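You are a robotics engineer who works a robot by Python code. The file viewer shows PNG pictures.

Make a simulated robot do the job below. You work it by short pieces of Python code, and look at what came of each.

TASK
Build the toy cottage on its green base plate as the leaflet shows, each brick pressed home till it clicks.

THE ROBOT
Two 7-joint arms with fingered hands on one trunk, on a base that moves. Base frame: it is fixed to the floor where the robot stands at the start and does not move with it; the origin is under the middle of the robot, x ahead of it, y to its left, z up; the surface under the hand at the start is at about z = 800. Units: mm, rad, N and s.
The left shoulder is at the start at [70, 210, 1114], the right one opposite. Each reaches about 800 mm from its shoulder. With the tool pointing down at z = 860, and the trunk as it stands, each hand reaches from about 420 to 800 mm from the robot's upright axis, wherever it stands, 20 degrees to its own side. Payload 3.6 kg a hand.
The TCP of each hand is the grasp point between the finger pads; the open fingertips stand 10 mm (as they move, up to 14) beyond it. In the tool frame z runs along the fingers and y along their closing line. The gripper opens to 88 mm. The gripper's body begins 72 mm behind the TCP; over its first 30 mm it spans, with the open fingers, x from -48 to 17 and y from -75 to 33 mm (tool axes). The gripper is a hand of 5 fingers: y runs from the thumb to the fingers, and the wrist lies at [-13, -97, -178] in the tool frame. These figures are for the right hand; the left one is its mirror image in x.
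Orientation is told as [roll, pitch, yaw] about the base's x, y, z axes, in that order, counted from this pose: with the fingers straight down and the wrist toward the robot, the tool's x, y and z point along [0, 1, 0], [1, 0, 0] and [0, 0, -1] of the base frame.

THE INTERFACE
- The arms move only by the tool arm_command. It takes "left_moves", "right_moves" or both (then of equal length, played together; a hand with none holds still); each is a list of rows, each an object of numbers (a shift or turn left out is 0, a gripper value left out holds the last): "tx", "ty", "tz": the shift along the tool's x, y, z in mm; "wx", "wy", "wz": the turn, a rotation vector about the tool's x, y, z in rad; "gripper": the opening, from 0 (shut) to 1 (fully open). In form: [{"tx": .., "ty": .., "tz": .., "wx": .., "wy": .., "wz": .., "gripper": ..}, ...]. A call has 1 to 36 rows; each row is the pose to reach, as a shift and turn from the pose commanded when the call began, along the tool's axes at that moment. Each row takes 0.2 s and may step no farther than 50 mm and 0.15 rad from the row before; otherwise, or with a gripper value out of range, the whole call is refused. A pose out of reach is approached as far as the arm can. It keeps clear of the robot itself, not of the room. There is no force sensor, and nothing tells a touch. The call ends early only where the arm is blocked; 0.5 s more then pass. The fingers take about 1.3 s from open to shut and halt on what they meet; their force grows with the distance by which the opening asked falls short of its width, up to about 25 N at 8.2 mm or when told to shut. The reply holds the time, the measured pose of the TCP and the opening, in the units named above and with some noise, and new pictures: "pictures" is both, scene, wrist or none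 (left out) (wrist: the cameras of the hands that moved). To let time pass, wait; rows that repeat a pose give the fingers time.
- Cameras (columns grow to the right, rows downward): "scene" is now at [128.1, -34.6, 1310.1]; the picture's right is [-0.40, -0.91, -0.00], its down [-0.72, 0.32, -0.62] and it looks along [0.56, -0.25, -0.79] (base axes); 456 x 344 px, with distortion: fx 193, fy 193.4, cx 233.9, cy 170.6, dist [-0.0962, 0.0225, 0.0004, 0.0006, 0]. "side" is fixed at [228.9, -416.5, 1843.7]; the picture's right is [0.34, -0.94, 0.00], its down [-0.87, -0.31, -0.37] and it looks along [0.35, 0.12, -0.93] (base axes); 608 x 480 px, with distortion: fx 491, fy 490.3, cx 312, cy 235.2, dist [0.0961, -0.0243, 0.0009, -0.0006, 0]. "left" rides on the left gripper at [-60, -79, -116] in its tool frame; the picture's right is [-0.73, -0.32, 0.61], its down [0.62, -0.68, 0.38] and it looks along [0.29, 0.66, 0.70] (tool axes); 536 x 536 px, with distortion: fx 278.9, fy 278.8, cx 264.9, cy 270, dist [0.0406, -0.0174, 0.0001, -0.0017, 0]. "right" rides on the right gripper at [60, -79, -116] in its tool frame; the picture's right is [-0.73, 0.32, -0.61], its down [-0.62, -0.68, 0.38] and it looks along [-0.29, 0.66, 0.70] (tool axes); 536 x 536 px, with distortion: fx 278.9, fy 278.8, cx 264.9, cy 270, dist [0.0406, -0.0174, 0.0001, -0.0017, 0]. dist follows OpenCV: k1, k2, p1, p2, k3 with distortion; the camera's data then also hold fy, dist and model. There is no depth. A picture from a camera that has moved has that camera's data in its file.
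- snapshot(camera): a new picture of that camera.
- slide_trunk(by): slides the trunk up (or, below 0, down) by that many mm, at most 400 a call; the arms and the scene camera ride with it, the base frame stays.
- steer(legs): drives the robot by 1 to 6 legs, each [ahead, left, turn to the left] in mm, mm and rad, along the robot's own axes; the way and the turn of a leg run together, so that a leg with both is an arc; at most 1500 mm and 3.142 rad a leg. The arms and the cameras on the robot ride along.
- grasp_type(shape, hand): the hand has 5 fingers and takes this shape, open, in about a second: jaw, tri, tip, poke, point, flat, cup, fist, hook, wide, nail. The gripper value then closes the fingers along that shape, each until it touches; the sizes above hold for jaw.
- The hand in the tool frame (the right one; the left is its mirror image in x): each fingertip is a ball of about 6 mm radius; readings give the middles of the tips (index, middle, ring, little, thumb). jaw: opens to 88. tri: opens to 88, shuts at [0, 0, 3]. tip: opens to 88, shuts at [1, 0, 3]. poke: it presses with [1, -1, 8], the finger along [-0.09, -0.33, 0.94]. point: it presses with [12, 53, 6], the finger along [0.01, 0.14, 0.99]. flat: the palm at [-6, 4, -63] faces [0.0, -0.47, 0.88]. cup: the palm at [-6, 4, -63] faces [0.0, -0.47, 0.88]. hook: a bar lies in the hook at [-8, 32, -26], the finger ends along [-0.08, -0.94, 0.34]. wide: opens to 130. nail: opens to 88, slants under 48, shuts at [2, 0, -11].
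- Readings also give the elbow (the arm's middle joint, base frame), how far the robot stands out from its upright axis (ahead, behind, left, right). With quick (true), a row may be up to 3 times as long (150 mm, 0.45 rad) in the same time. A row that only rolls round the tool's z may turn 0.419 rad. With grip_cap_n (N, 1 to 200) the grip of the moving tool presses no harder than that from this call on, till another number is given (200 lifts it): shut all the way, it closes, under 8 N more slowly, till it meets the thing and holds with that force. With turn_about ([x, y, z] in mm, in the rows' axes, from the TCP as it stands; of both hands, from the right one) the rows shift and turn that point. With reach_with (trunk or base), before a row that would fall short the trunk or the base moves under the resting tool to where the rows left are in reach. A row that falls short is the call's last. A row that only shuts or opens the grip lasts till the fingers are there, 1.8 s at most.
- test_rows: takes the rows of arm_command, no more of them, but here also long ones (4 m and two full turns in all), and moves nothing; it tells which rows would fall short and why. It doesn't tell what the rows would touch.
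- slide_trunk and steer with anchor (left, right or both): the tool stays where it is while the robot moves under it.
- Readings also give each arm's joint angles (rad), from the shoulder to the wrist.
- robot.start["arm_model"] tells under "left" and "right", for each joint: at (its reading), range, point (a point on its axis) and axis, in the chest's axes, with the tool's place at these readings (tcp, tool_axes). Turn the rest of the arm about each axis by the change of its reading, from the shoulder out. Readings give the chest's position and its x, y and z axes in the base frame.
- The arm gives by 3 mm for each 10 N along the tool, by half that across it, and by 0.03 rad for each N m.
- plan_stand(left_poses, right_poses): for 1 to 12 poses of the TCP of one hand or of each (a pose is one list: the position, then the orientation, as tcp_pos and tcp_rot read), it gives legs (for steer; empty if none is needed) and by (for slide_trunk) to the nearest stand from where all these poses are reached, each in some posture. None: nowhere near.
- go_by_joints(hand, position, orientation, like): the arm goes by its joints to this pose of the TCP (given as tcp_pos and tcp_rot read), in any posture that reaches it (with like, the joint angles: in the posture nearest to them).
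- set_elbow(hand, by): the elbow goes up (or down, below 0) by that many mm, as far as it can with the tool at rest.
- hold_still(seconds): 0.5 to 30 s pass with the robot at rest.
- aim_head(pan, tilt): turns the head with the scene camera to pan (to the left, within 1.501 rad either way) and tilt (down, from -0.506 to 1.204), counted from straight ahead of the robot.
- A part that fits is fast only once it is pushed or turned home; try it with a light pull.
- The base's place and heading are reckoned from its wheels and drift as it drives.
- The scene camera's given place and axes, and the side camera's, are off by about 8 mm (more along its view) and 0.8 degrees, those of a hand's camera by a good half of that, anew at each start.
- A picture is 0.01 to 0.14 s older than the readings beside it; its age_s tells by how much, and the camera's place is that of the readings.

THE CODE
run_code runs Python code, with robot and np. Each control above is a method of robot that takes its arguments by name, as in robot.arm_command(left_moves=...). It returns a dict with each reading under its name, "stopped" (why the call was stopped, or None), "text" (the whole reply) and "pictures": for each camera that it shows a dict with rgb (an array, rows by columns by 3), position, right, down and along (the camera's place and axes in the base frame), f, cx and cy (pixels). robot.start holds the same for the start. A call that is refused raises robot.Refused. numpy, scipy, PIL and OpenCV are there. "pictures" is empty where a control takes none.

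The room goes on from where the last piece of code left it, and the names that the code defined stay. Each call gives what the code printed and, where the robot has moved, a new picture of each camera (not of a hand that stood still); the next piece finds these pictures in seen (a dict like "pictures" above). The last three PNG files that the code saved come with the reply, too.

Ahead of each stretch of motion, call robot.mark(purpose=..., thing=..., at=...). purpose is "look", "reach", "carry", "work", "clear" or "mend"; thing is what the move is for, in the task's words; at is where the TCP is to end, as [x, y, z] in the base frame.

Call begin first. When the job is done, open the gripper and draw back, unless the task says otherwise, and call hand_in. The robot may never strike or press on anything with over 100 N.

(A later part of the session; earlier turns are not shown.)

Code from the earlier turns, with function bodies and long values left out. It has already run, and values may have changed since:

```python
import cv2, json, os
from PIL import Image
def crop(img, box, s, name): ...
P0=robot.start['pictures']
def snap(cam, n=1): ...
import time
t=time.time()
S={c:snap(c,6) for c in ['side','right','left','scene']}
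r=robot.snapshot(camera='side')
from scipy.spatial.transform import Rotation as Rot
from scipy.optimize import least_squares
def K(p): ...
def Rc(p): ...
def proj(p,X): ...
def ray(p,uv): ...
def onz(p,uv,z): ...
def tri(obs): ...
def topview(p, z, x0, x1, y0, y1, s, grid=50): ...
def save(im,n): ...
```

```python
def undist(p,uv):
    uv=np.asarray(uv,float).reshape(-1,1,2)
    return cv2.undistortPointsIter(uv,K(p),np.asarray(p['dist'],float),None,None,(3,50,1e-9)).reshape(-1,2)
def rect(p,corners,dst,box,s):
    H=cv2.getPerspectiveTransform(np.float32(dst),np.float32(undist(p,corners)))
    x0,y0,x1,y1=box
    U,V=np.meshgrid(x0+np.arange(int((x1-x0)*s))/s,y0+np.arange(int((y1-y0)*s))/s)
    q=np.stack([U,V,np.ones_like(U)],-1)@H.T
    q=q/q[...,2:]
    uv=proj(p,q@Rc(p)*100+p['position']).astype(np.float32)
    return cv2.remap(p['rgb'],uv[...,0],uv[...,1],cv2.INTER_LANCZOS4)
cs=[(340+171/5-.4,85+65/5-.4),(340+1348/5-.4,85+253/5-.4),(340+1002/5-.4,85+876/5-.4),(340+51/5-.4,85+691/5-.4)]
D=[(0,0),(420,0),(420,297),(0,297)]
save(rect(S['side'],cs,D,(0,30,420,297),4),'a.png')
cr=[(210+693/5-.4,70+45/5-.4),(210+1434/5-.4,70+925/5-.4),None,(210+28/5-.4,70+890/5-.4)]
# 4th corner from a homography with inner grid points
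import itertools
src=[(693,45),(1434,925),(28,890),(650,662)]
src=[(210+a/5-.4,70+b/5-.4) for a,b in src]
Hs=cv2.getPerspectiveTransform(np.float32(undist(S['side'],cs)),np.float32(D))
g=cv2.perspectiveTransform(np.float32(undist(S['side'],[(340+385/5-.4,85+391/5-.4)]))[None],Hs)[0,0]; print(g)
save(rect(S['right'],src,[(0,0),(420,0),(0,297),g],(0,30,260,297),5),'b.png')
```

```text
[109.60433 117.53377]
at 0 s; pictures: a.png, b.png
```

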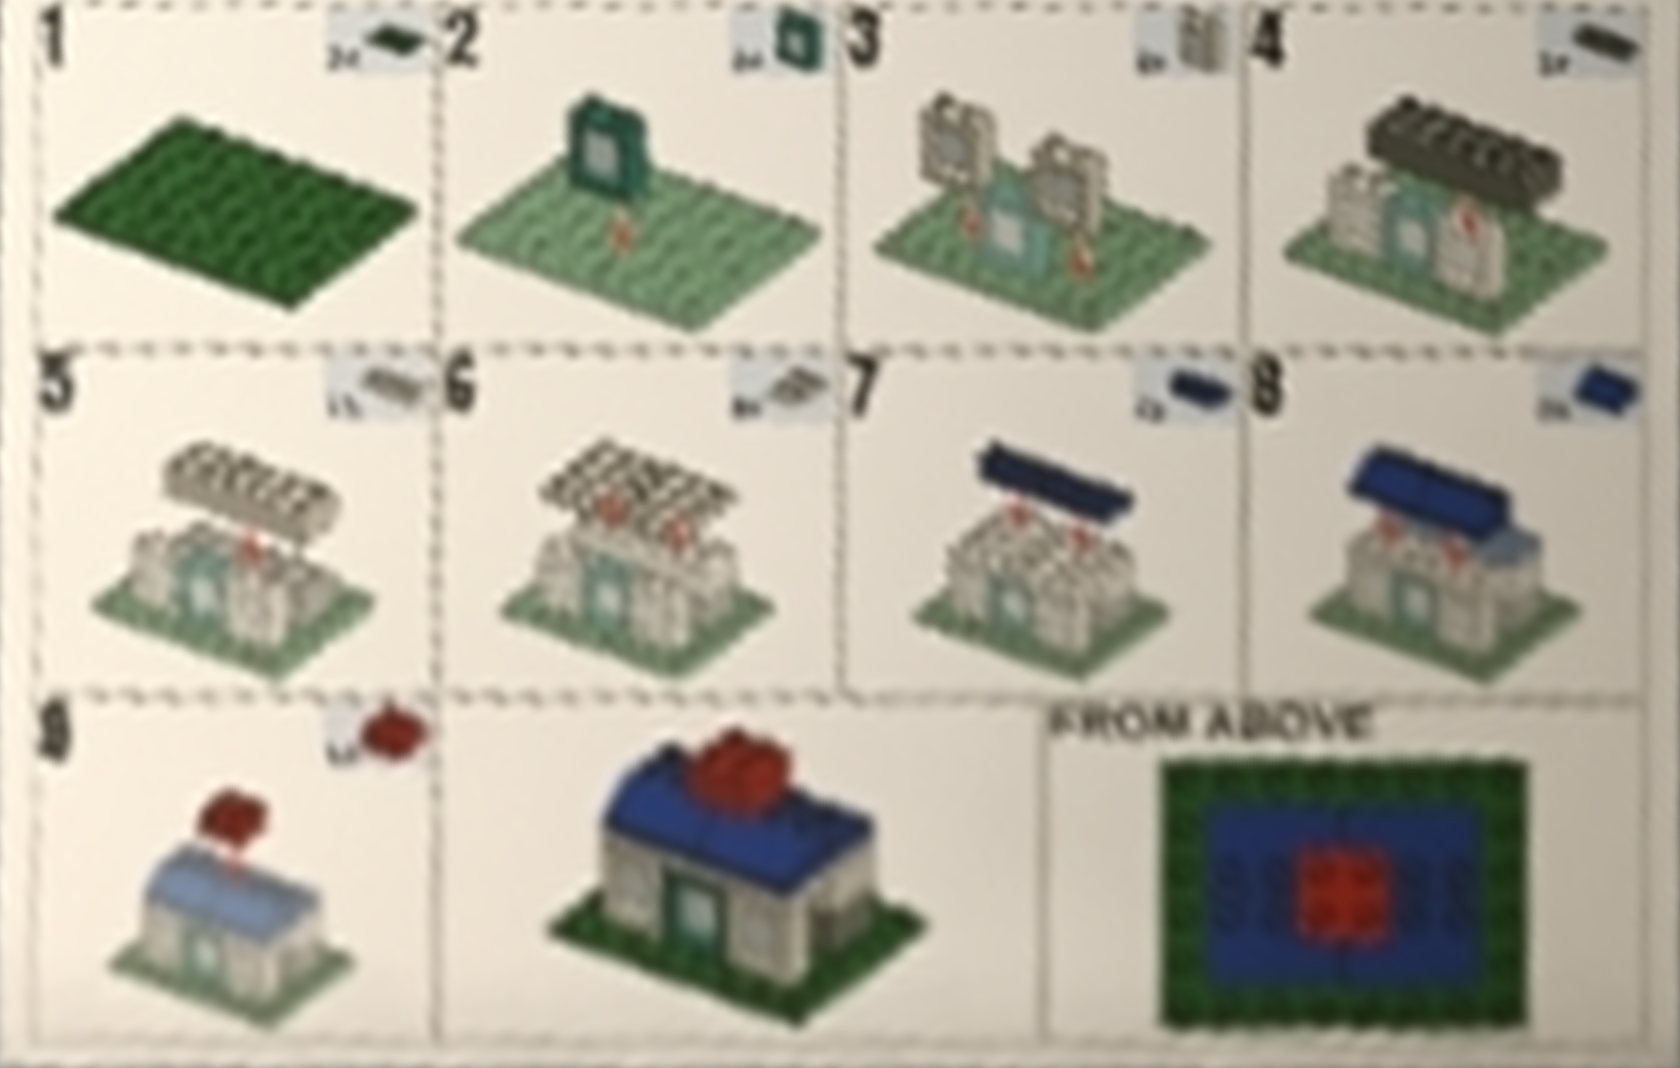

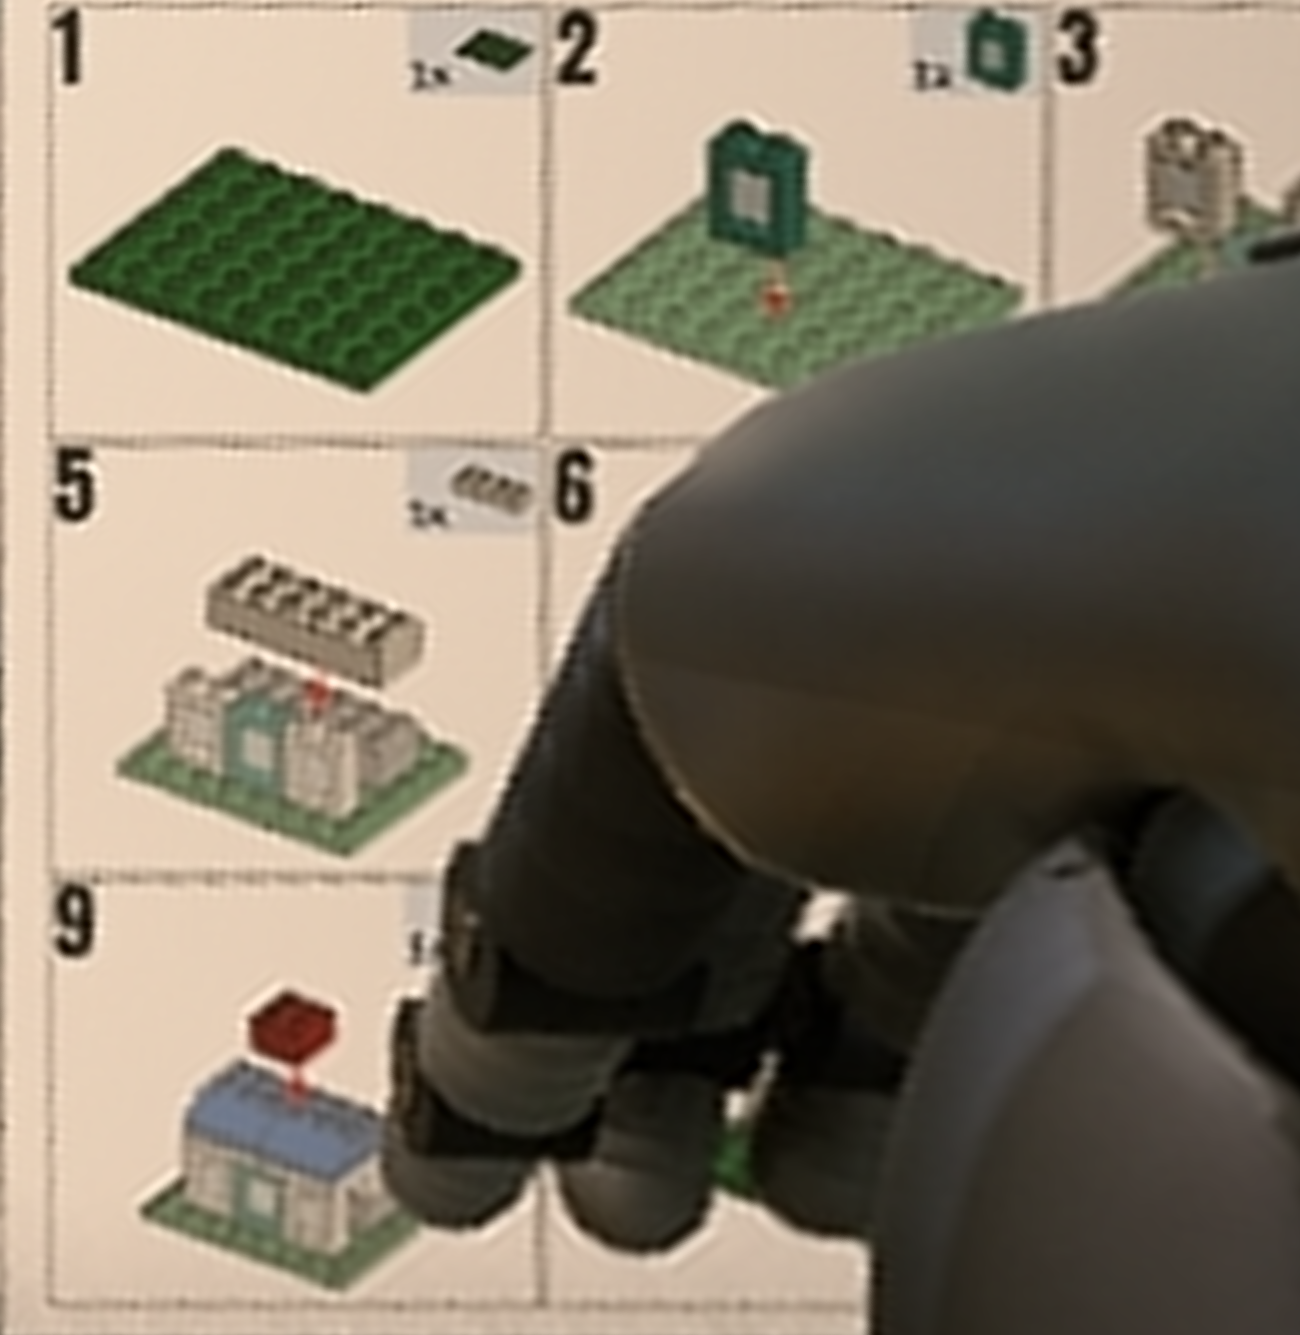

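```python
big=rect(S['side'],cs,D,(130,200,240,295),12)
# plate corners in the finished picture (4x picture coordinates -> mm)
def tob(u,v): return np.array([(u/4-130)*12,(v/4+30-200)*12])
A=tob(548,925);B=tob(797,1020);C=tob(930,920)
ex=(B-A)/8; ey=(C-B)/6
# vertical scale from orthographic constraint
# rows r1=(ex0,ey0,0), r2=(ex1,ey1,ez) equal norm
n=np.hypot(ex[0],ey[0]); ez=np.array([0,-np.sqrt(n*n-ex[1]**2-ey[1]**2)]); print(ex,ey,ez,n)
def P2(x,y,z): return tuple(np.round(A+ex*x+ey*y+ez*z).astype(int))
def box2(im,x0,x1,y0,y1,z0,z1,c):
    for a,b in [((x0,y0,z0),(x1,y0,z0)),((x1,y0,z0),(x1,y1,z0)),((x0,y0,z1),(x1,y0,z1)),((x1,y0,z1),(x1,y1,z1)),((x0,y0,z0),(x0,y0,z1)),((x1,y0,z0),(x1,y0,z1)),((x1,y1,z0),(x1,y1,z1))]:
        cv2.line(im,P2(*a),P2(*b),c,1,cv2.LINE_AA)
im=big.copy()
for x in (1,3,5): box2(im,x,x+2,1,2,0,2.4,(255,0,255))
box2(im,1,7,3,5,0,1.2,(255,255,0)); box2(im,1,7,3,5,1.2,2.4,(0,255,255)); box2(im,1,7,1,5,2.4,2.8,(255,0,0))
save(im,'a.png')
crop(S['side']['rgb'],(60,300,360,480),4,'b.png')
crop(S['scene']['rgb'],(100,130,430,344),4,'c.png')
for z in (150,250,350): print(z,onz(S['side'],[(140,368),(175,372),(232,397),(246,425),(95,410)],z).round(0).tolist(), onz(S['scene'],[(245,283),(265,288),(190,310)],z).round(0).tolist())
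```

```text
[93.375 35.625] [ 66.5 -50. ] [  0.         -96.80909048] 114.63481419272244
150 [[227.0, 185.0, 150.0], [253.0, 72.0, 150.0], [243.0, -136.0, 150.0], [181.0, -211.0, 150.0], [68.0, 257.0, 150.0]] [[237.0, -148.0, 150.0], [171.0, -234.0, 150.0], [234.0, 161.0, 150.0]]
250 [[227.0, 150.0, 250.0], [251.0, 43.0, 250.0], [242.0, -153.0, 250.0], [184.0, -223.0, 250.0], [77.0, 217.0, 250.0]] [[228.0, -138.0, 250.0], [168.0, -217.0, 250.0], [225.0, 144.0, 250.0]]
350 [[227.0, 114.0, 350.0], [250.0, 14.0, 350.0], [241.0, -169.0, 350.0], [187.0, -236.0, 350.0], [87.0, 177.0, 350.0]] [[218.0, -128.0, 350.0], [164.0, -199.0, 350.0], [216.0, 128.0, 350.0]]
at 0 s; pictures: a.png, b.png, c.png
```

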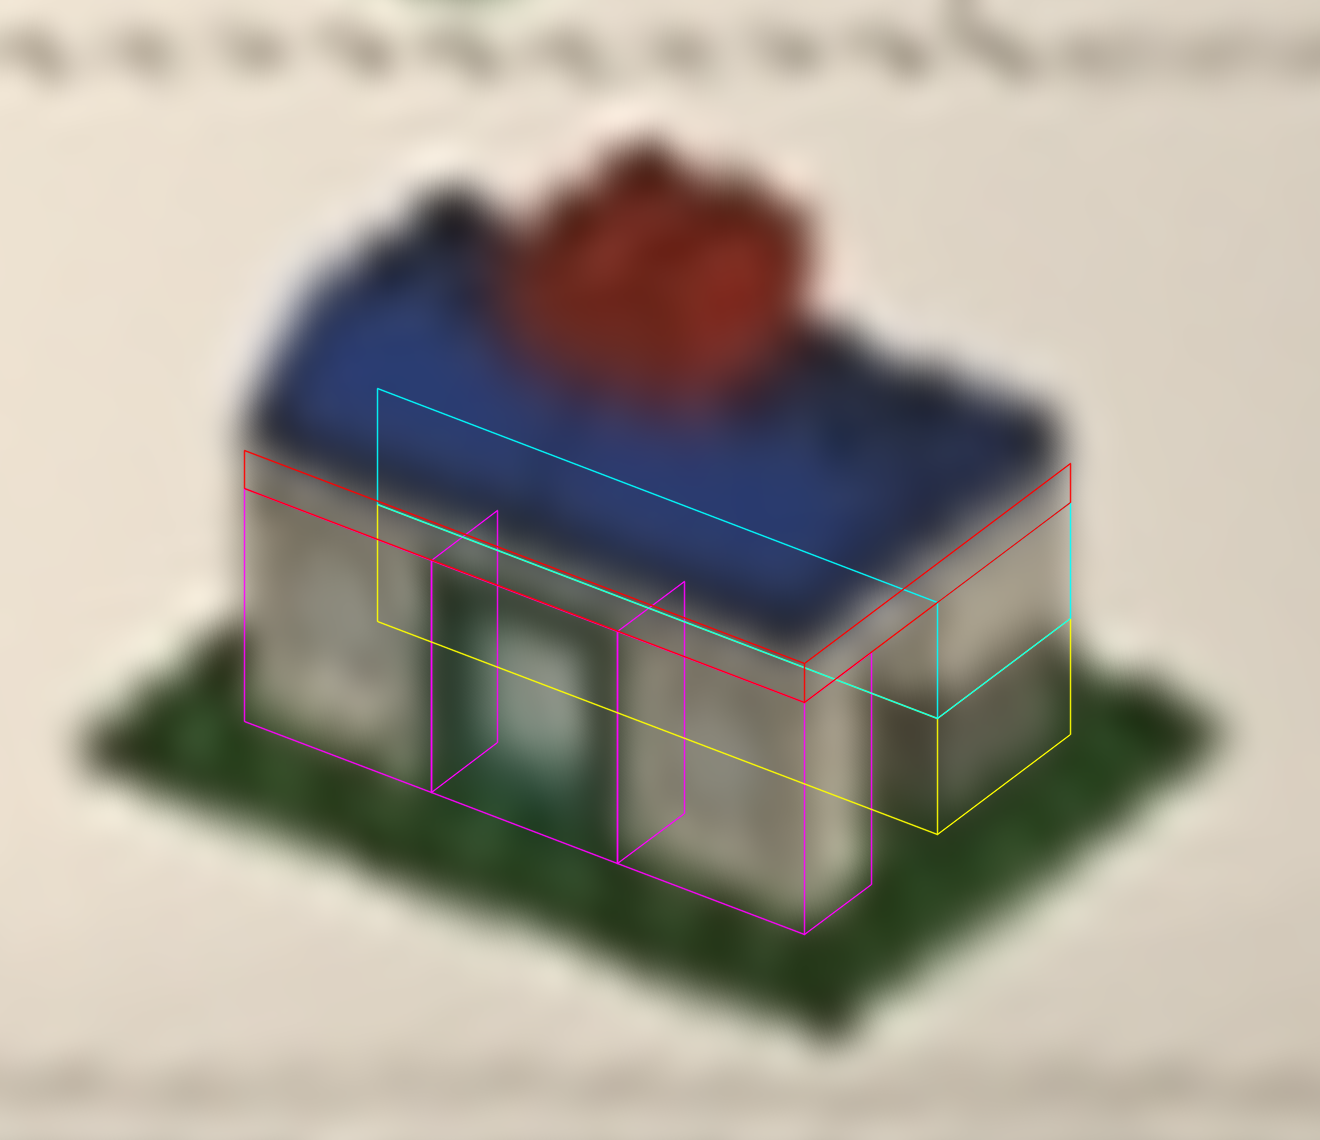

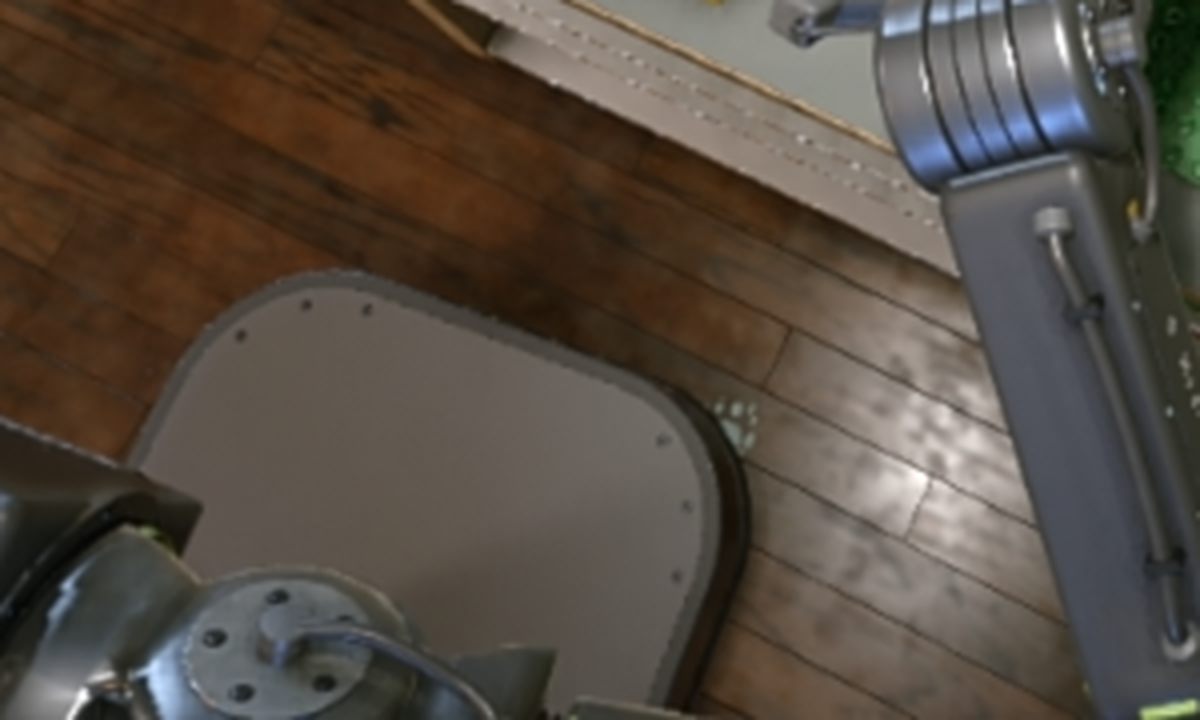

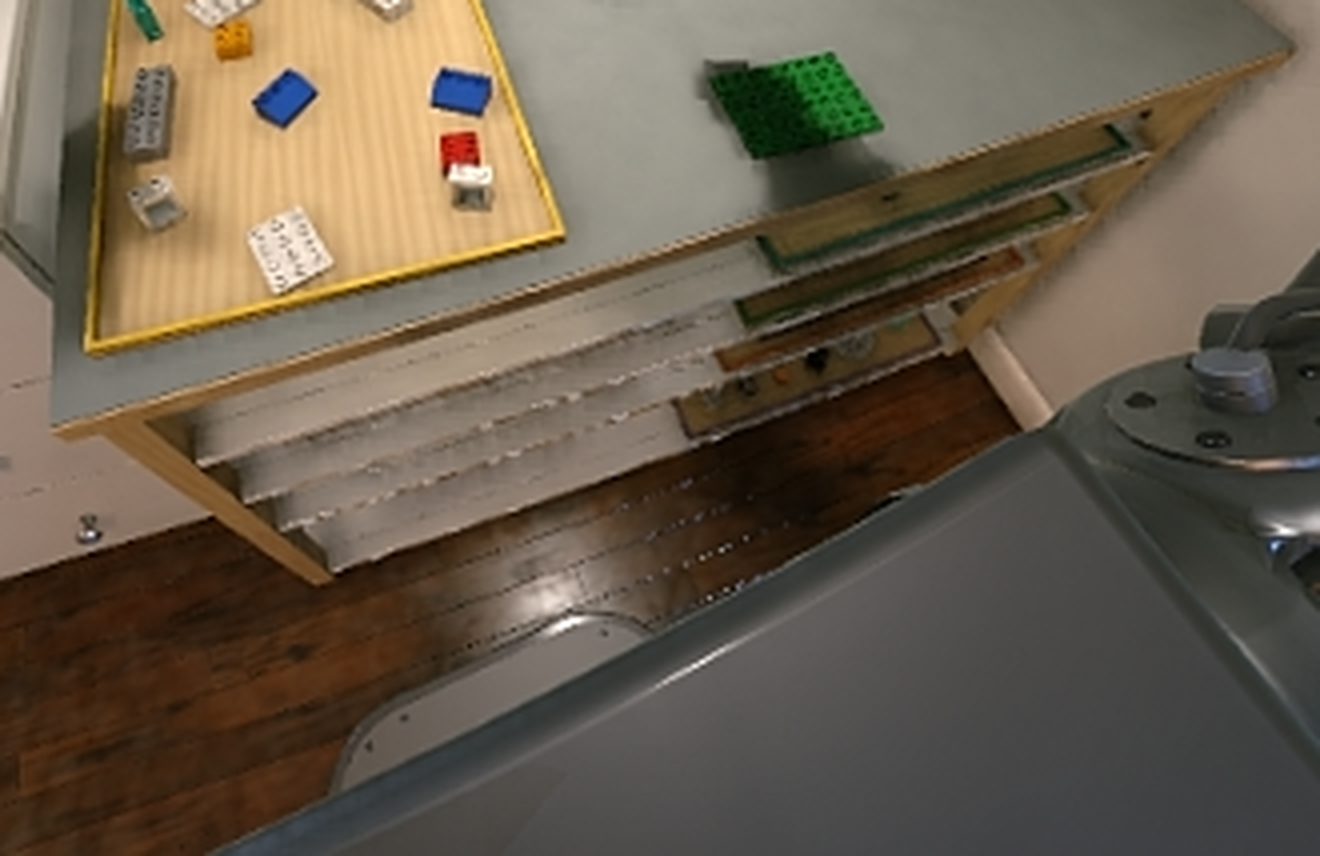

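```python
AM=robot.start['arm_model']
R0=np.array([[0,1,0],[1,0,0],[0,0,-1.]]).T
def rpy2R(r): return Rot.from_euler('xyz',r).as_matrix()@R0
def R2rpy(R): return Rot.from_matrix(R@R0.T).as_euler('xyz')
def rod(a,t):
    Kx=np.array([[0,-a[2],a[1]],[a[2],0,-a[0]],[-a[1],a[0],0]])
    return np.eye(3)+np.sin(t)*Kx+(1-np.cos(t))*Kx@Kx
AMn={h:dict(at=np.array(m['at']),rng=np.array(m['range']),pt=np.array(m['point']),ax=np.array(m['axis'])/np.linalg.norm(m['axis'],axis=1,keepdims=True),tcp=np.array(m['tcp']),T=np.array(m['tool_axes']).T) for h,m in AM.items()}
def fk(h,q,full=False):
    m=AMn[h]; R=np.eye(3); t=np.zeros(3); pts=[];axs=[]
    for i in range(7):
        p=R@m['pt'][i]+t; a=R@m['ax'][i]; pts.append(p); axs.append(a)
        Ri=rod(a,q[i]-m['at'][i]); R=Ri@R; t=Ri@(t-p)+p
    if full: return R@m['tcp']+t,R@m['T'],np.array(pts),np.array(axs)
    return R@m['tcp']+t,R@m['T']
def ik(h,p,R,q0,margin=0.03):
    m=AMn[h]; lo=m['rng'][:,0]+margin; hi=m['rng'][:,1]-margin
    q=np.clip(np.array(q0,float),lo,hi)
    for it in range(60):
        pp,RR,pts,axs=fk(h,q,True)
        e=np.r_[p-pp,200*Rot.from_matrix(R@RR.T).as_rotvec()]
        if np.linalg.norm(e)<0.3: break
        J=np.r_[np.cross(axs,pp-pts).T,200*axs.T]
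        act=np.ones(7,bool)
        for k in range(3):
            Ja=J*act; dq=Ja.T@np.linalg.solve(Ja@Ja.T+100*np.eye(6),e)
            bad=((q<=lo)&(dq<0))|((q>=hi)&(dq>0))
            if not bad.any(): break
            act&=~bad
        dq*=min(1,0.4/np.abs(dq).max()) if np.abs(dq).max()>0 else 1
        q=np.clip(q+dq,lo,hi)
    return q,np.linalg.norm(e)
def tochest(st,p,R):
    x,y,hd,z=st; Rz=rod([0,0,1],hd)
    return Rz.T@(np.array(p,float)-[x,y,z]),Rz.T@R
d2r=np.pi/180
def Y(yaw,pitch=0,roll=0): return rpy2R([roll*d2r,pitch*d2r,yaw*d2r])
for h in AMn:
    m=AMn[h]; print(h,np.linalg.norm(m['pt'][3]-m['pt'][1]),np.linalg.norm(m['pt'][5]-m['pt'][3]))
seed={'right':[1.0,0.6,0.0,1.5,1.3,-0.9,0.5],'left':[1.0,0.6,0,1.5,1.3,-0.9,0.5]}
# map of yaw range for right hand from several stands
pts={'door':(795,98,825),'winL':(553,112,825),'winR':(483,-125,825),'grey':(668,110,810),'white':(755,-122,810),'plN':(478,24,806),'plF':(800,20,806),'s1':(875,0,810),'s2':(860,-163,810),'s3':(635,-8,810),'s4':(585,-158,810),'red':(518,-132,810),'house':(455,-435,830),'houseHi':(455,-435,920)}
def yawmap(h,st):
    for n,p in pts.items():
        s=''
        for yaw in range(-120,121,15):
            pc,Rr=tochest(st,p,Y(yaw))
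            e=min(ik(h,pc,Rr,q0)[1] for q0 in (AMn[h]['at'],seed[h]))
            s+=('#' if e<1 else '.') + ('|' if yaw in(-15,0) else '')
        print('%8s'%n,s)
t=time.time()
for h,st in (('right',(0,0,0,1114)),('right',(110,0,-0.1,1114)),('right',(110,0,-0.1,1214)),('left',(80,-280,-0.1,1114))):
    print(h,st); yawmap(h,st)
print(time.time()-t)
```

```text
left 308.09798765977035 292.6588799267844
right 308.0846961470173 292.6747512171147
right (0, 0, 0, 1114)
    door ........|.|........
    winL ......##|#|#######.
    winR .#######|#|########
    grey ........|.|##......
   white ........|.|........
     plN ...#####|#|########
     plF ........|.|........
      s1 ........|.|........
      s2 ........|.|........
      s3 ....####|#|#####...
      s4 ..######|#|#######.
     red ..######|#|########
   house ########|#|#######.
 houseHi ########|#|######..
right (110, 0, -0.1, 1114)
    door ........|.|........
    winL .......#|#|########
    winR ....####|#|########
    grey .......#|#|######..
   white ....####|#|#####...
     plN .....###|#|########
     plF ........|.|........
      s1 ........|.|........
      s2 ........|.|........
      s3 ....####|#|########
      s4 .#######|#|########
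     red ...#####|#|########
   house ########|#|#######.
 houseHi ########|#|#####...
right (110, 0, -0.1, 1214)
    door ........|.|........
    winL .......#|#|########
    winR .....###|#|########
    grey .......#|#|#####...
   white .....###|#|###.....
     plN .....###|#|########
     plF ........|.|........
      s1 ........|.|........
      s2 ........|.|........
      s3 ....####|#|########
      s4 .#######|#|########
     red ....####|#|########
   house .#######|#|########
 houseHi ########|#|########
left (80, -280, -0.1, 1114)
    door .......#|#|####....
    winL .#######|#|########
    winR ########|.|####....
    grey ...#####|#|#######.
   white ...#####|#|#####...
     plN ########|#|#####...
     plF ......##|#|####....
      s1 ........|.|........
      s2 ........|.|........
      s3 ########|#|######..
      s4 ########|#|######..
     red ########|#|####....
   house ########|#|#.......
 houseHi ########|#|##......
28.47067403793335
at 0 s; pictures: none, as the robot has not moved
```

```python
crop(S['left']['rgb'],(270,140,470,350),6,'a.png')
crop(S['left']['rgb'],(290,300,536,520),5,'b.png')
crop(S['right']['rgb'],(0,0,240,230),6,'c.png')
print(onz(S['scene'],[(423,143),(113,236),(340,216),(362,236)],800).round(0), onz(S['scene'],[(340,216),(362,236),(181,276)],0).round(0))
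```

```text
[[ 309. -974.  800.]
 [ 420.  201.  800.]
 [ 215. -411.  800.]
 [ 141. -427.  800.]] [[  352. -1002.     0.]
 [  162. -1043.     0.]
 [  443.   185.     0.]]
at 0 s; pictures: a.png, b.png, c.png
```

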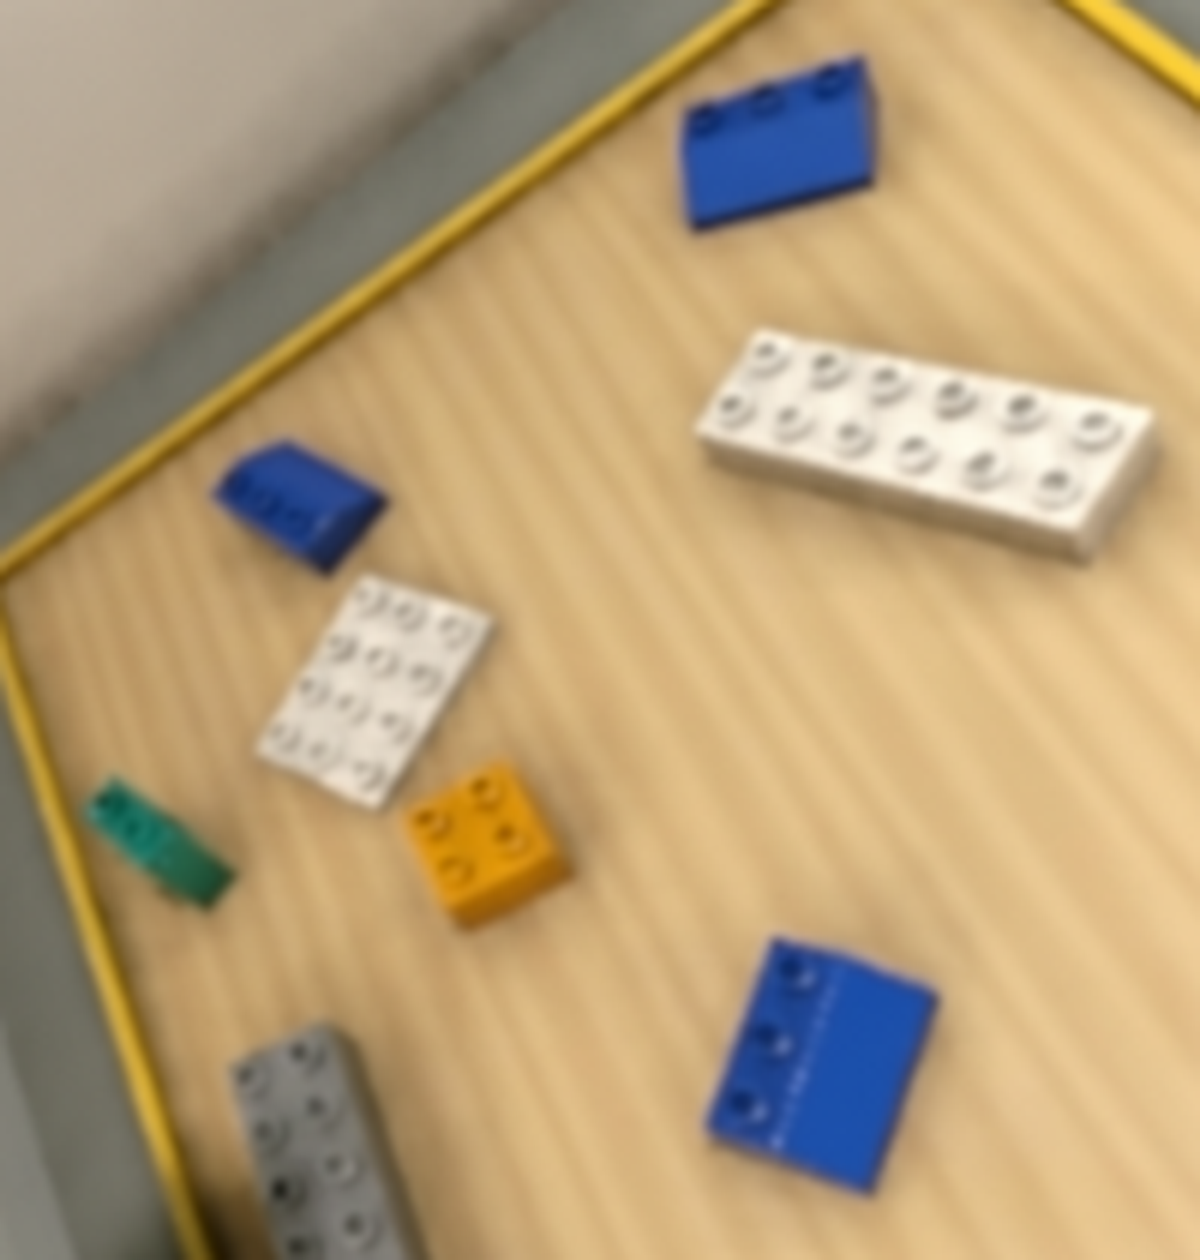

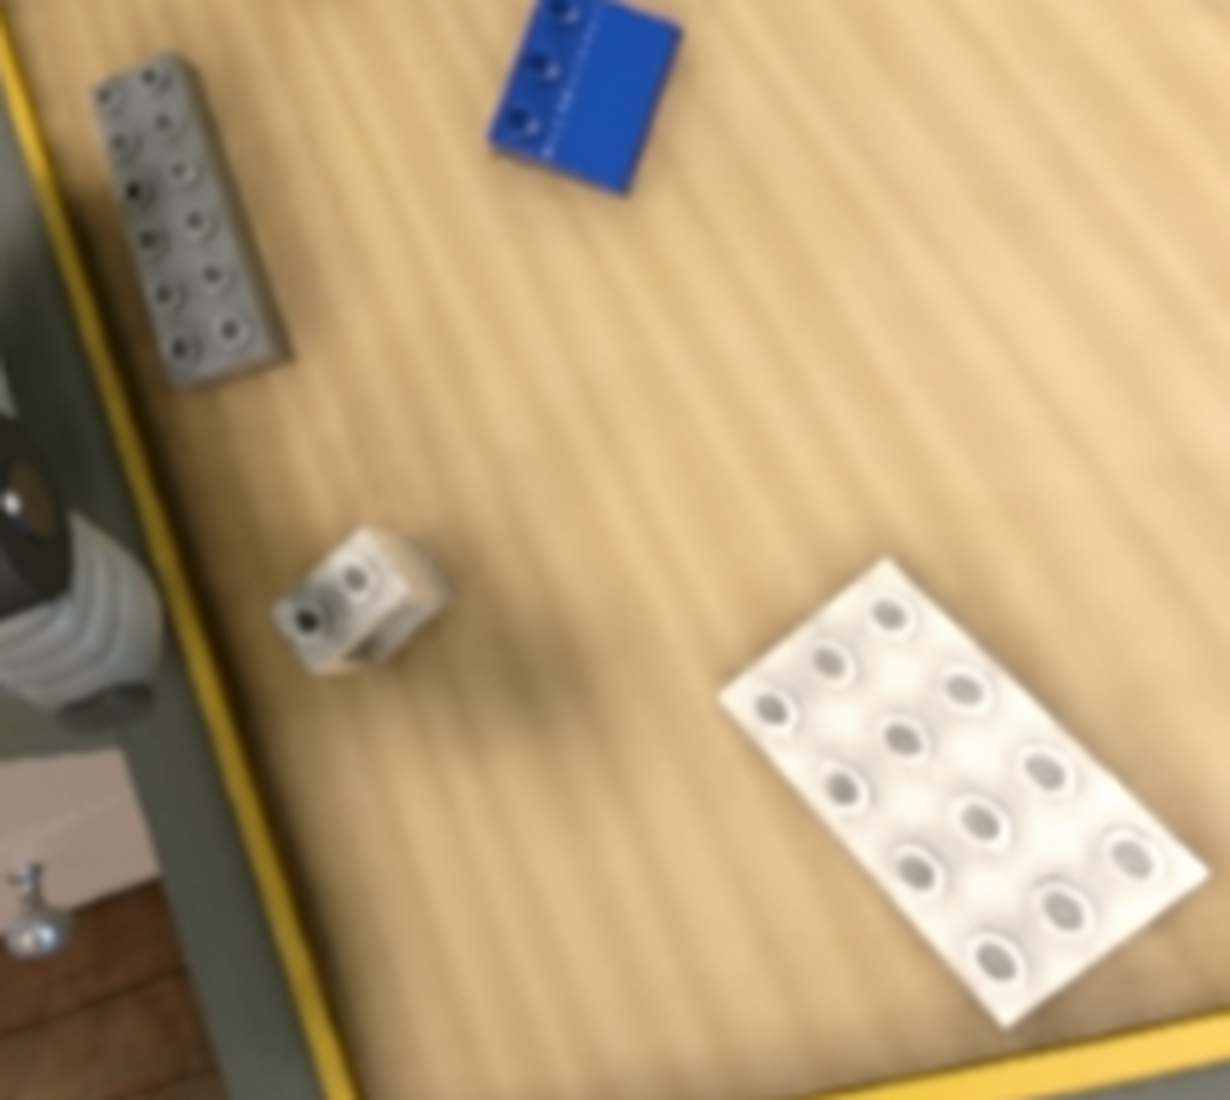

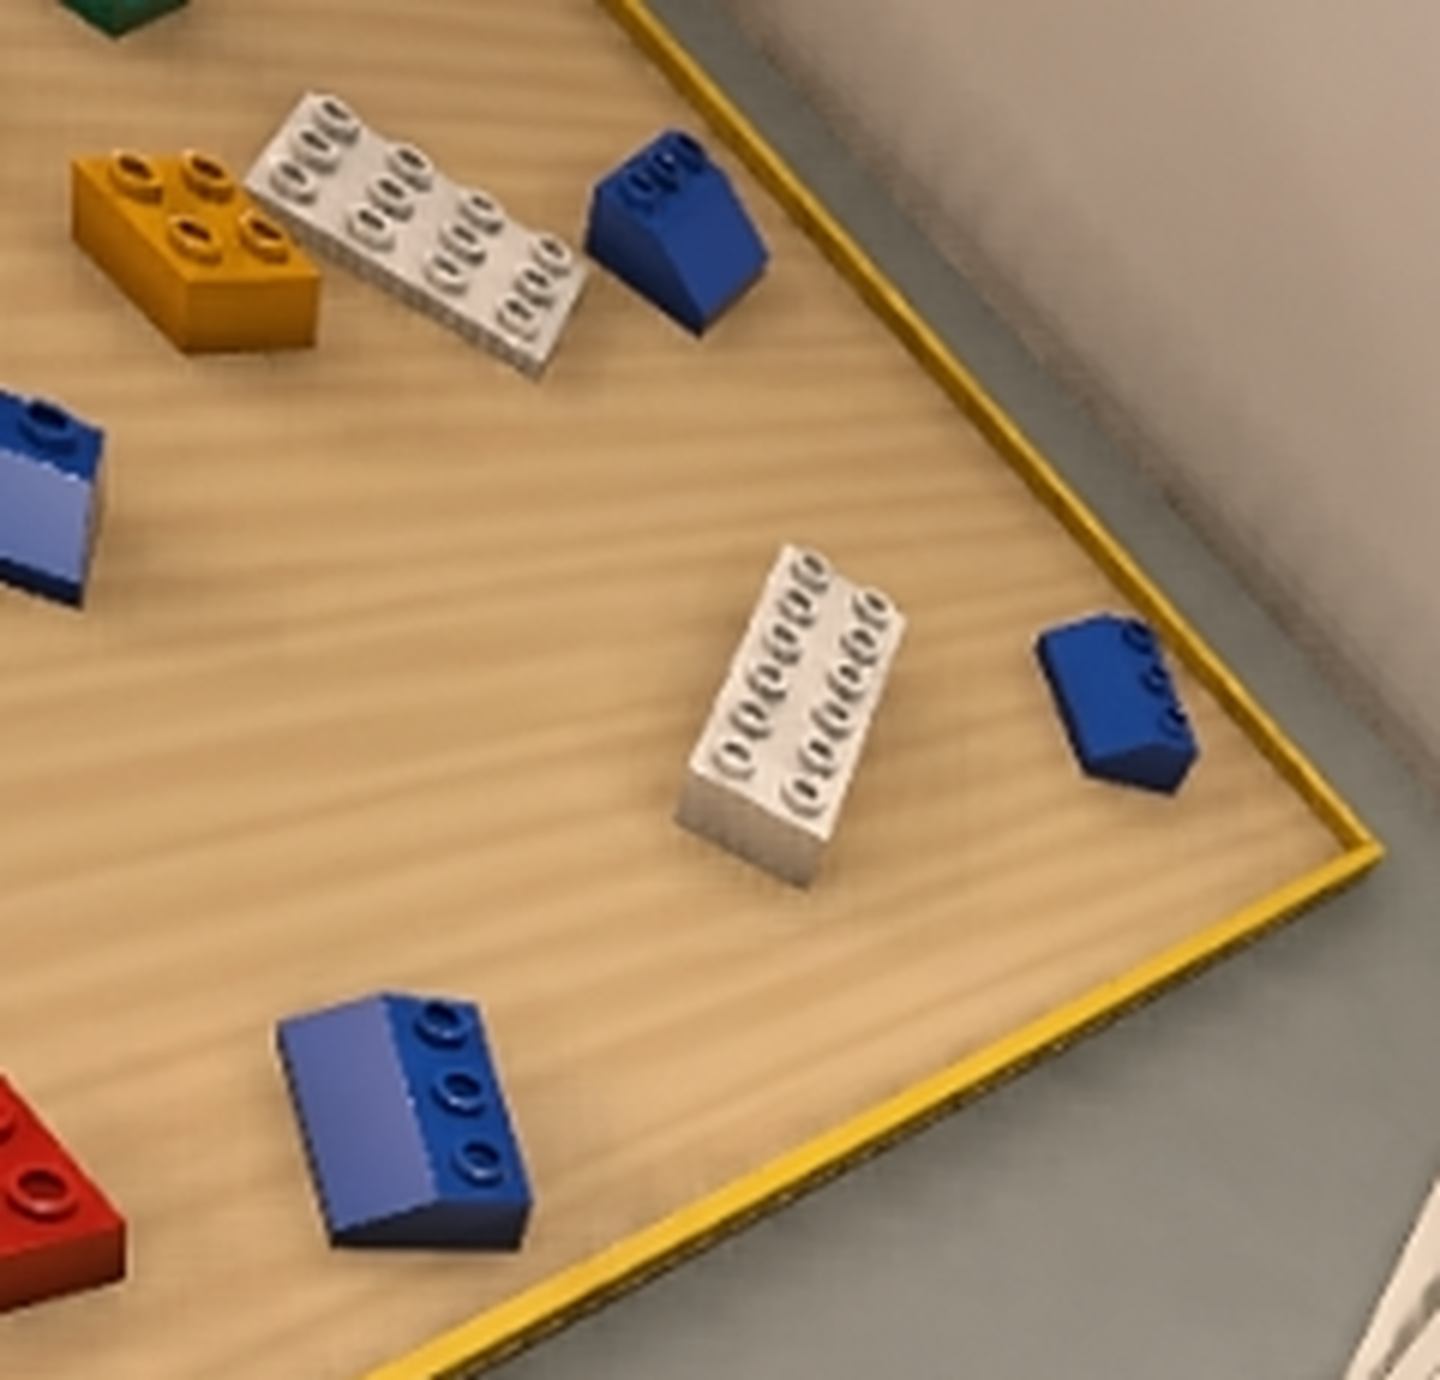

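```python
from scipy.ndimage import map_coordinates, gaussian_filter
from scipy.spatial import ConvexHull
SH=3.6; SR=4.8; GAP=0.1
def mk(nx,ny,h,slope=False,lip=3.4):
    a=nx*8-GAP; b=ny*8-GAP
    prof=[(-b,0),(b,0),(b,h),(0,h),(-b,lip)] if slope else [(-b,0),(b,0),(b,h),(-b,h)]
    n=len(prof); V=np.array([(s*a,y,z) for s in(-1,1) for y,z in prof],float)
    E=[(i,(i+1)%n) for i in range(n)]+[(n+i,n+(i+1)%n) for i in range(n)]+[(i,n+i) for i in range(n)]
    eq=np.unique(np.round(ConvexHull(V).equations,6),axis=0)
    st=[((i-(nx-1)/2)*16,(j-(ny-1)/2)*16) for i in range(nx) for j in range(ny) if not(slope and j==0)]
    return dict(V=V,E=E,eq=eq,studs=np.array(st),h=h,nx=nx,ny=ny)
MOD={'base':mk(8,6,3.2),'win':mk(2,1,38.4),'b26':mk(6,2,19.2),'pl':mk(3,4,6.4),'sl':mk(3,2,19.2,True),'b22':mk(2,2,19.2)}
def T4(x,y,z,yaw,roll=0,pitch=0):
    T=np.eye(4); T[:3,:3]=Rot.from_euler('xyz',[roll,pitch,yaw],degrees=True).as_matrix(); T[:3,3]=x,y,z; return T
def P6(T):
    e=Rot.from_matrix(T[:3,:3]).as_euler('xyz',degrees=True); return np.r_[T[:3,3],e[2],e[0],e[1]]
def ap(T,X): return np.asarray(X)@T[:3,:3].T+T[:3,3]
inv=np.linalg.inv
def samples(m,step=1.5,studs=True,trim=1.2):
    X=[];Tn=[];kind=[]
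    for i,j in m['E']:
        a,b=m['V'][i],m['V'][j]; L=np.linalg.norm(b-a); t=(b-a)/L
        if L<2*trim+0.5: ss=[L/2]
        else: ss=np.linspace(trim,L-trim,max(2,int(L/step)))
        for s in ss: X.append(a+t*s);Tn.append(t);kind.append(0)
    if studs:
        for sx,sy in m['studs']:
            for th in np.arange(16)*np.pi/8:
                c,s=np.cos(th),np.sin(th)
                X.append((sx+SR*c,sy+SR*s,m['h']+SH));Tn.append((-s,c,0));kind.append(1)
                X.append((sx+SR*c,sy+SR*s,m['h']));Tn.append((-s,c,0));kind.append(2)
    return np.array(X),np.array(Tn),np.array(kind)
def occl(cam,X,objs,eps=0.25):
    hid=np.zeros(len(X),bool)
    for m,T in objs:
        Ti=inv(T); c=ap(Ti,cam); x=ap(Ti,X); d=c-x
        eq=m['eq']; num=-(x@eq[:,:3].T+eq[:,3]+0.02); den=d@eq[:,:3].T
        with np.errstate(all='ignore'):
            t=num/den
            t0=np.maximum(np.where(den<0,t,-1e9).max(1),0); t1=np.minimum(np.where(den>0,t,1e9).min(1),1)
        L=np.linalg.norm(d,axis=1)
        hid|=(t1-t0)*L>eps*0.2
        if len(m['studs']):
            with np.errstate(all='ignore'):
                ta=(m['h']-x[:,2])/d[:,2]; tb=(m['h']+SH-0.02-x[:,2])/d[:,2]
            lo=np.maximum(np.minimum(ta,tb),0); hi=np.minimum(np.maximum(ta,tb),1)
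            ok=np.where(hi>lo)[0]
            if len(ok):
                o=x[ok,None,:2]-m['studs'][None]; dd=d[ok,None,:2]
                ts=np.clip(-(o*dd).sum(-1)/(dd*dd).sum(-1),lo[ok,None],hi[ok,None])
                hid[ok]|=(np.linalg.norm(o+dd*ts[...,None],axis=-1)<SR-0.05).any(1)
    return hid
def draw(p,objs,box=None,s=6,name=None,cols=None,pad=15,gamma=1.0,show=None,extra=None,lines=True):
    pts=[]
    for k,(m,T) in enumerate(objs):
        if show is not None and k not in show: continue
        X,_,kd=samples(m,0.5,trim=0.0); X=ap(T,X); v=~occl(p['position'],X,objs)
        pts.append((proj(p,X[v]),kd[v]))
    if box is None:
        a=np.concatenate([u for u,_ in pts]); a=a[a[:,0]>-1e3]
        box=(int(a[:,0].min()-pad),int(a[:,1].min()-pad),int(a[:,0].max()+pad),int(a[:,1].max()+pad))
    H,W=p['rgb'].shape[:2]; x0,y0,x1,y1=max(box[0],0),max(box[1],0),min(box[2],W),min(box[3],H)
    if s is None or s>50: s=(s or 900)/max(x1-x0,y1-y0)
    src=(255*(p['rgb'][y0:y1,x0:x1]/255.)**gamma).astype(np.uint8)
    im=cv2.resize(src,None,fx=s,fy=s,interpolation=cv2.INTER_CUBIC)
    if lines:
      for k,(u,kd) in enumerate(pts):
        c=(cols or [(255,0,255),(255,255,0),(0,255,255),(255,60,0)]); c=c[k%len(c)]
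        for q in u:
            cv2.circle(im,(int(round(((q[0]-x0+.5)*s-.5)*16)),int(round(((q[1]-y0+.5)*s-.5)*16))),12,c,-1,cv2.LINE_AA,4)
    if extra is not None:
        for q in extra: cv2.drawMarker(im,(int((q[0]-x0+.5)*s),int((q[1]-y0+.5)*s)),(255,0,0),0,9,1)
    if name: save(im,name)
    draw.last=(x0,y0,s)
    return im
def hcat(ims):
    h=max(i.shape[0] for i in ims)
    return np.concatenate([np.pad(i,((0,h-i.shape[0]),(0,6),(0,0))) for i in ims],1)
def vcat(ims):
    w=max(i.shape[1] for i in ims)
    return np.concatenate([np.pad(i,((0,6),(0,w-i.shape[1]),(0,0))) for i in ims],0)
def edges(p,m,T,others=(),R=3,kinds=(0,),mask=None,thr=3.0,step=1.5):
    X,Tn,kd=samples(m,step); sel=np.isin(kd,kinds); X,Tn=X[sel],Tn[sel]
    Xw=ap(T,X); v=~occl(p['position'],Xw,[(m,T)]+list(others))
    X,Tn,Xw=X[v],Tn[v],Xw[v]
    u=proj(p,Xw); t=proj(p,Xw+0.3*Tn@T[:3,:3].T)-u; L=np.linalg.norm(t,axis=1); t/=L[:,None]+1e-9
    n=np.c_[-t[:,1],t[:,0]]
    H,W=p['rgb'].shape[:2]
    ok=(u[:,0]>R+2)&(u[:,1]>R+2)&(u[:,0]<W-R-3)&(u[:,1]<H-R-3)
    if mask is not None:
        ui=np.clip(u.round().astype(int),0,[W-1,H-1]); ok&=~mask[ui[:,1],ui[:,0]]
    X,u,n,t=X[ok],u[ok],n[ok],t[ok]
    if len(X)==0: return X,u,n,np.zeros(0)
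    ss=np.arange(-R-1,R+1.01,0.25)
    if '_f' not in p: p['_f']=gaussian_filter(p['rgb'].astype(np.float32),(0.5,0.5,0))
    prof=0
    for o in(-1,0,1):
        q=u[:,None]+n[:,None]*ss[None,:,None]+o*t[:,None]
        prof=prof+np.stack([map_coordinates(p['_f'][...,c],[q[...,1],q[...,0]],order=1,mode='nearest') for c in range(3)],-1)/3
    g=np.linalg.norm(prof[:,4:]-prof[:,:-4],axis=-1); s2=ss[2:-2]
    lm=(g[:,1:-1]>=g[:,:-2])&(g[:,1:-1]>g[:,2:])
    sc=np.where(lm,np.sqrt(g[:,1:-1])*np.exp(-0.5*(s2[1:-1]/(0.7*R))**2),0)
    k=sc.argmax(1)+1; i=np.arange(len(k))
    a,b,c=g[i,k-1],g[i,k],g[i,k+1]
    off=s2[k]+0.25*np.clip(0.5*(a-c)/(a-2*b+c-1e-9),-1,1)
    good=(sc.max(1)>0)&(b>thr)
    w=np.minimum(b/15,1)**0.5
    return X[good],(u+n*off[:,None])[good],n[good],w[good]
def fit(views,m,T,free=(0,1,3),others=(),Rs=(4,3,2,1.5),kinds=(0,),masks=None,prior=None,verbose=True,thr=3.0):
    x=P6(T); x0=x.copy(); free=list(free)
    for R in Rs:
      for rep in range(2):
        obs=[edges(p,m,T4(*x),others,R,kinds,None if masks is None else masks[i],thr) for i,p in enumerate(views)]
        def res(z):
            y=x.copy(); y[free]=z; Tt=T4(*y)
            r=[((proj(p,ap(Tt,X))-q)*n).sum(1)*w for p,(X,q,n,w) in zip(views,obs) if len(X)]
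            if prior is not None: r.append(((y-x0)/np.array(prior))[free]*0.5)
            return np.concatenate(r)
        sol=least_squares(res,x[free],loss='cauchy',f_scale=max(0.35,R/5)); x[free]=sol.x
    r=res(x[free])
    if verbose: print('fit',x.round(2),'n',[len(o[0]) for o in obs],'med',np.median(np.abs(r)).round(2))
    return T4(*x)
B={'door':('win',(790,98,801,18)),'winL':('win',(553,112,801,100)),'winR':('win',(483,-126,801,60)),'grey':('b26',(666,110,801,-10)),'white':('b26',(750,-123,801,25)),
'plN':('pl',(478,24,801,100)),'plF':('pl',(797,21,801,25)),'s1':('sl',(872,2,801,20)),'s2':('sl',(853,-160,801,230)),'s3':('sl',(633,-8,801,-55)),'s4':('sl',(580,-158,801,232)),'red':('b22',(515,-134,801,-12)),'orange':('b22',(728,21,801,-5))}
BT={k:T4(*v[1]) for k,v in B.items()}; BM={k:MOD[v[0]] for k,v in B.items()}
for k in B:
    if k in('winR','s4','red'): continue
    print(k,end=' '); BT[k]=fit([S['left']],BM[k],BT[k])
draw(S['left'],[(BM[k],BT[k]) for k in B],box=(270,140,536,520),s=3.5,name='a.png');
```

```text
door fit [787.76  96.09 801.    16.63   0.     0.  ] n [167] med 0.33
winL fit [551.97 109.62 801.   100.82   0.     0.  ] n [154] med 0.31
grey fit [663.77 105.54 801.   -12.51   0.     0.  ] n [285] med 0.26
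white fit [ 745.63 -121.73  801.     23.      0.      0.  ] n [286] med 0.19
plN fit [478.56  22.82 801.    99.94   0.     0.  ] n [196] med 0.19
plF fit [794.4   19.49 801.    24.95   0.     0.  ] n [229] med 0.29
s1 fit [869.48   2.42 801.    14.25   0.     0.  ] n [196] med 0.33
s2 fit [ 849.75 -158.92  801.   -127.98    0.      0.  ] n [190] med 0.55
s3 fit [630.54 -10.3  801.   -54.27   0.     0.  ] n [208] med 0.34
orange fit [725.68  19.6  801.    -6.37   0.     0.  ] n [162] med 0.42
at 0 s; pictures: a.png
```

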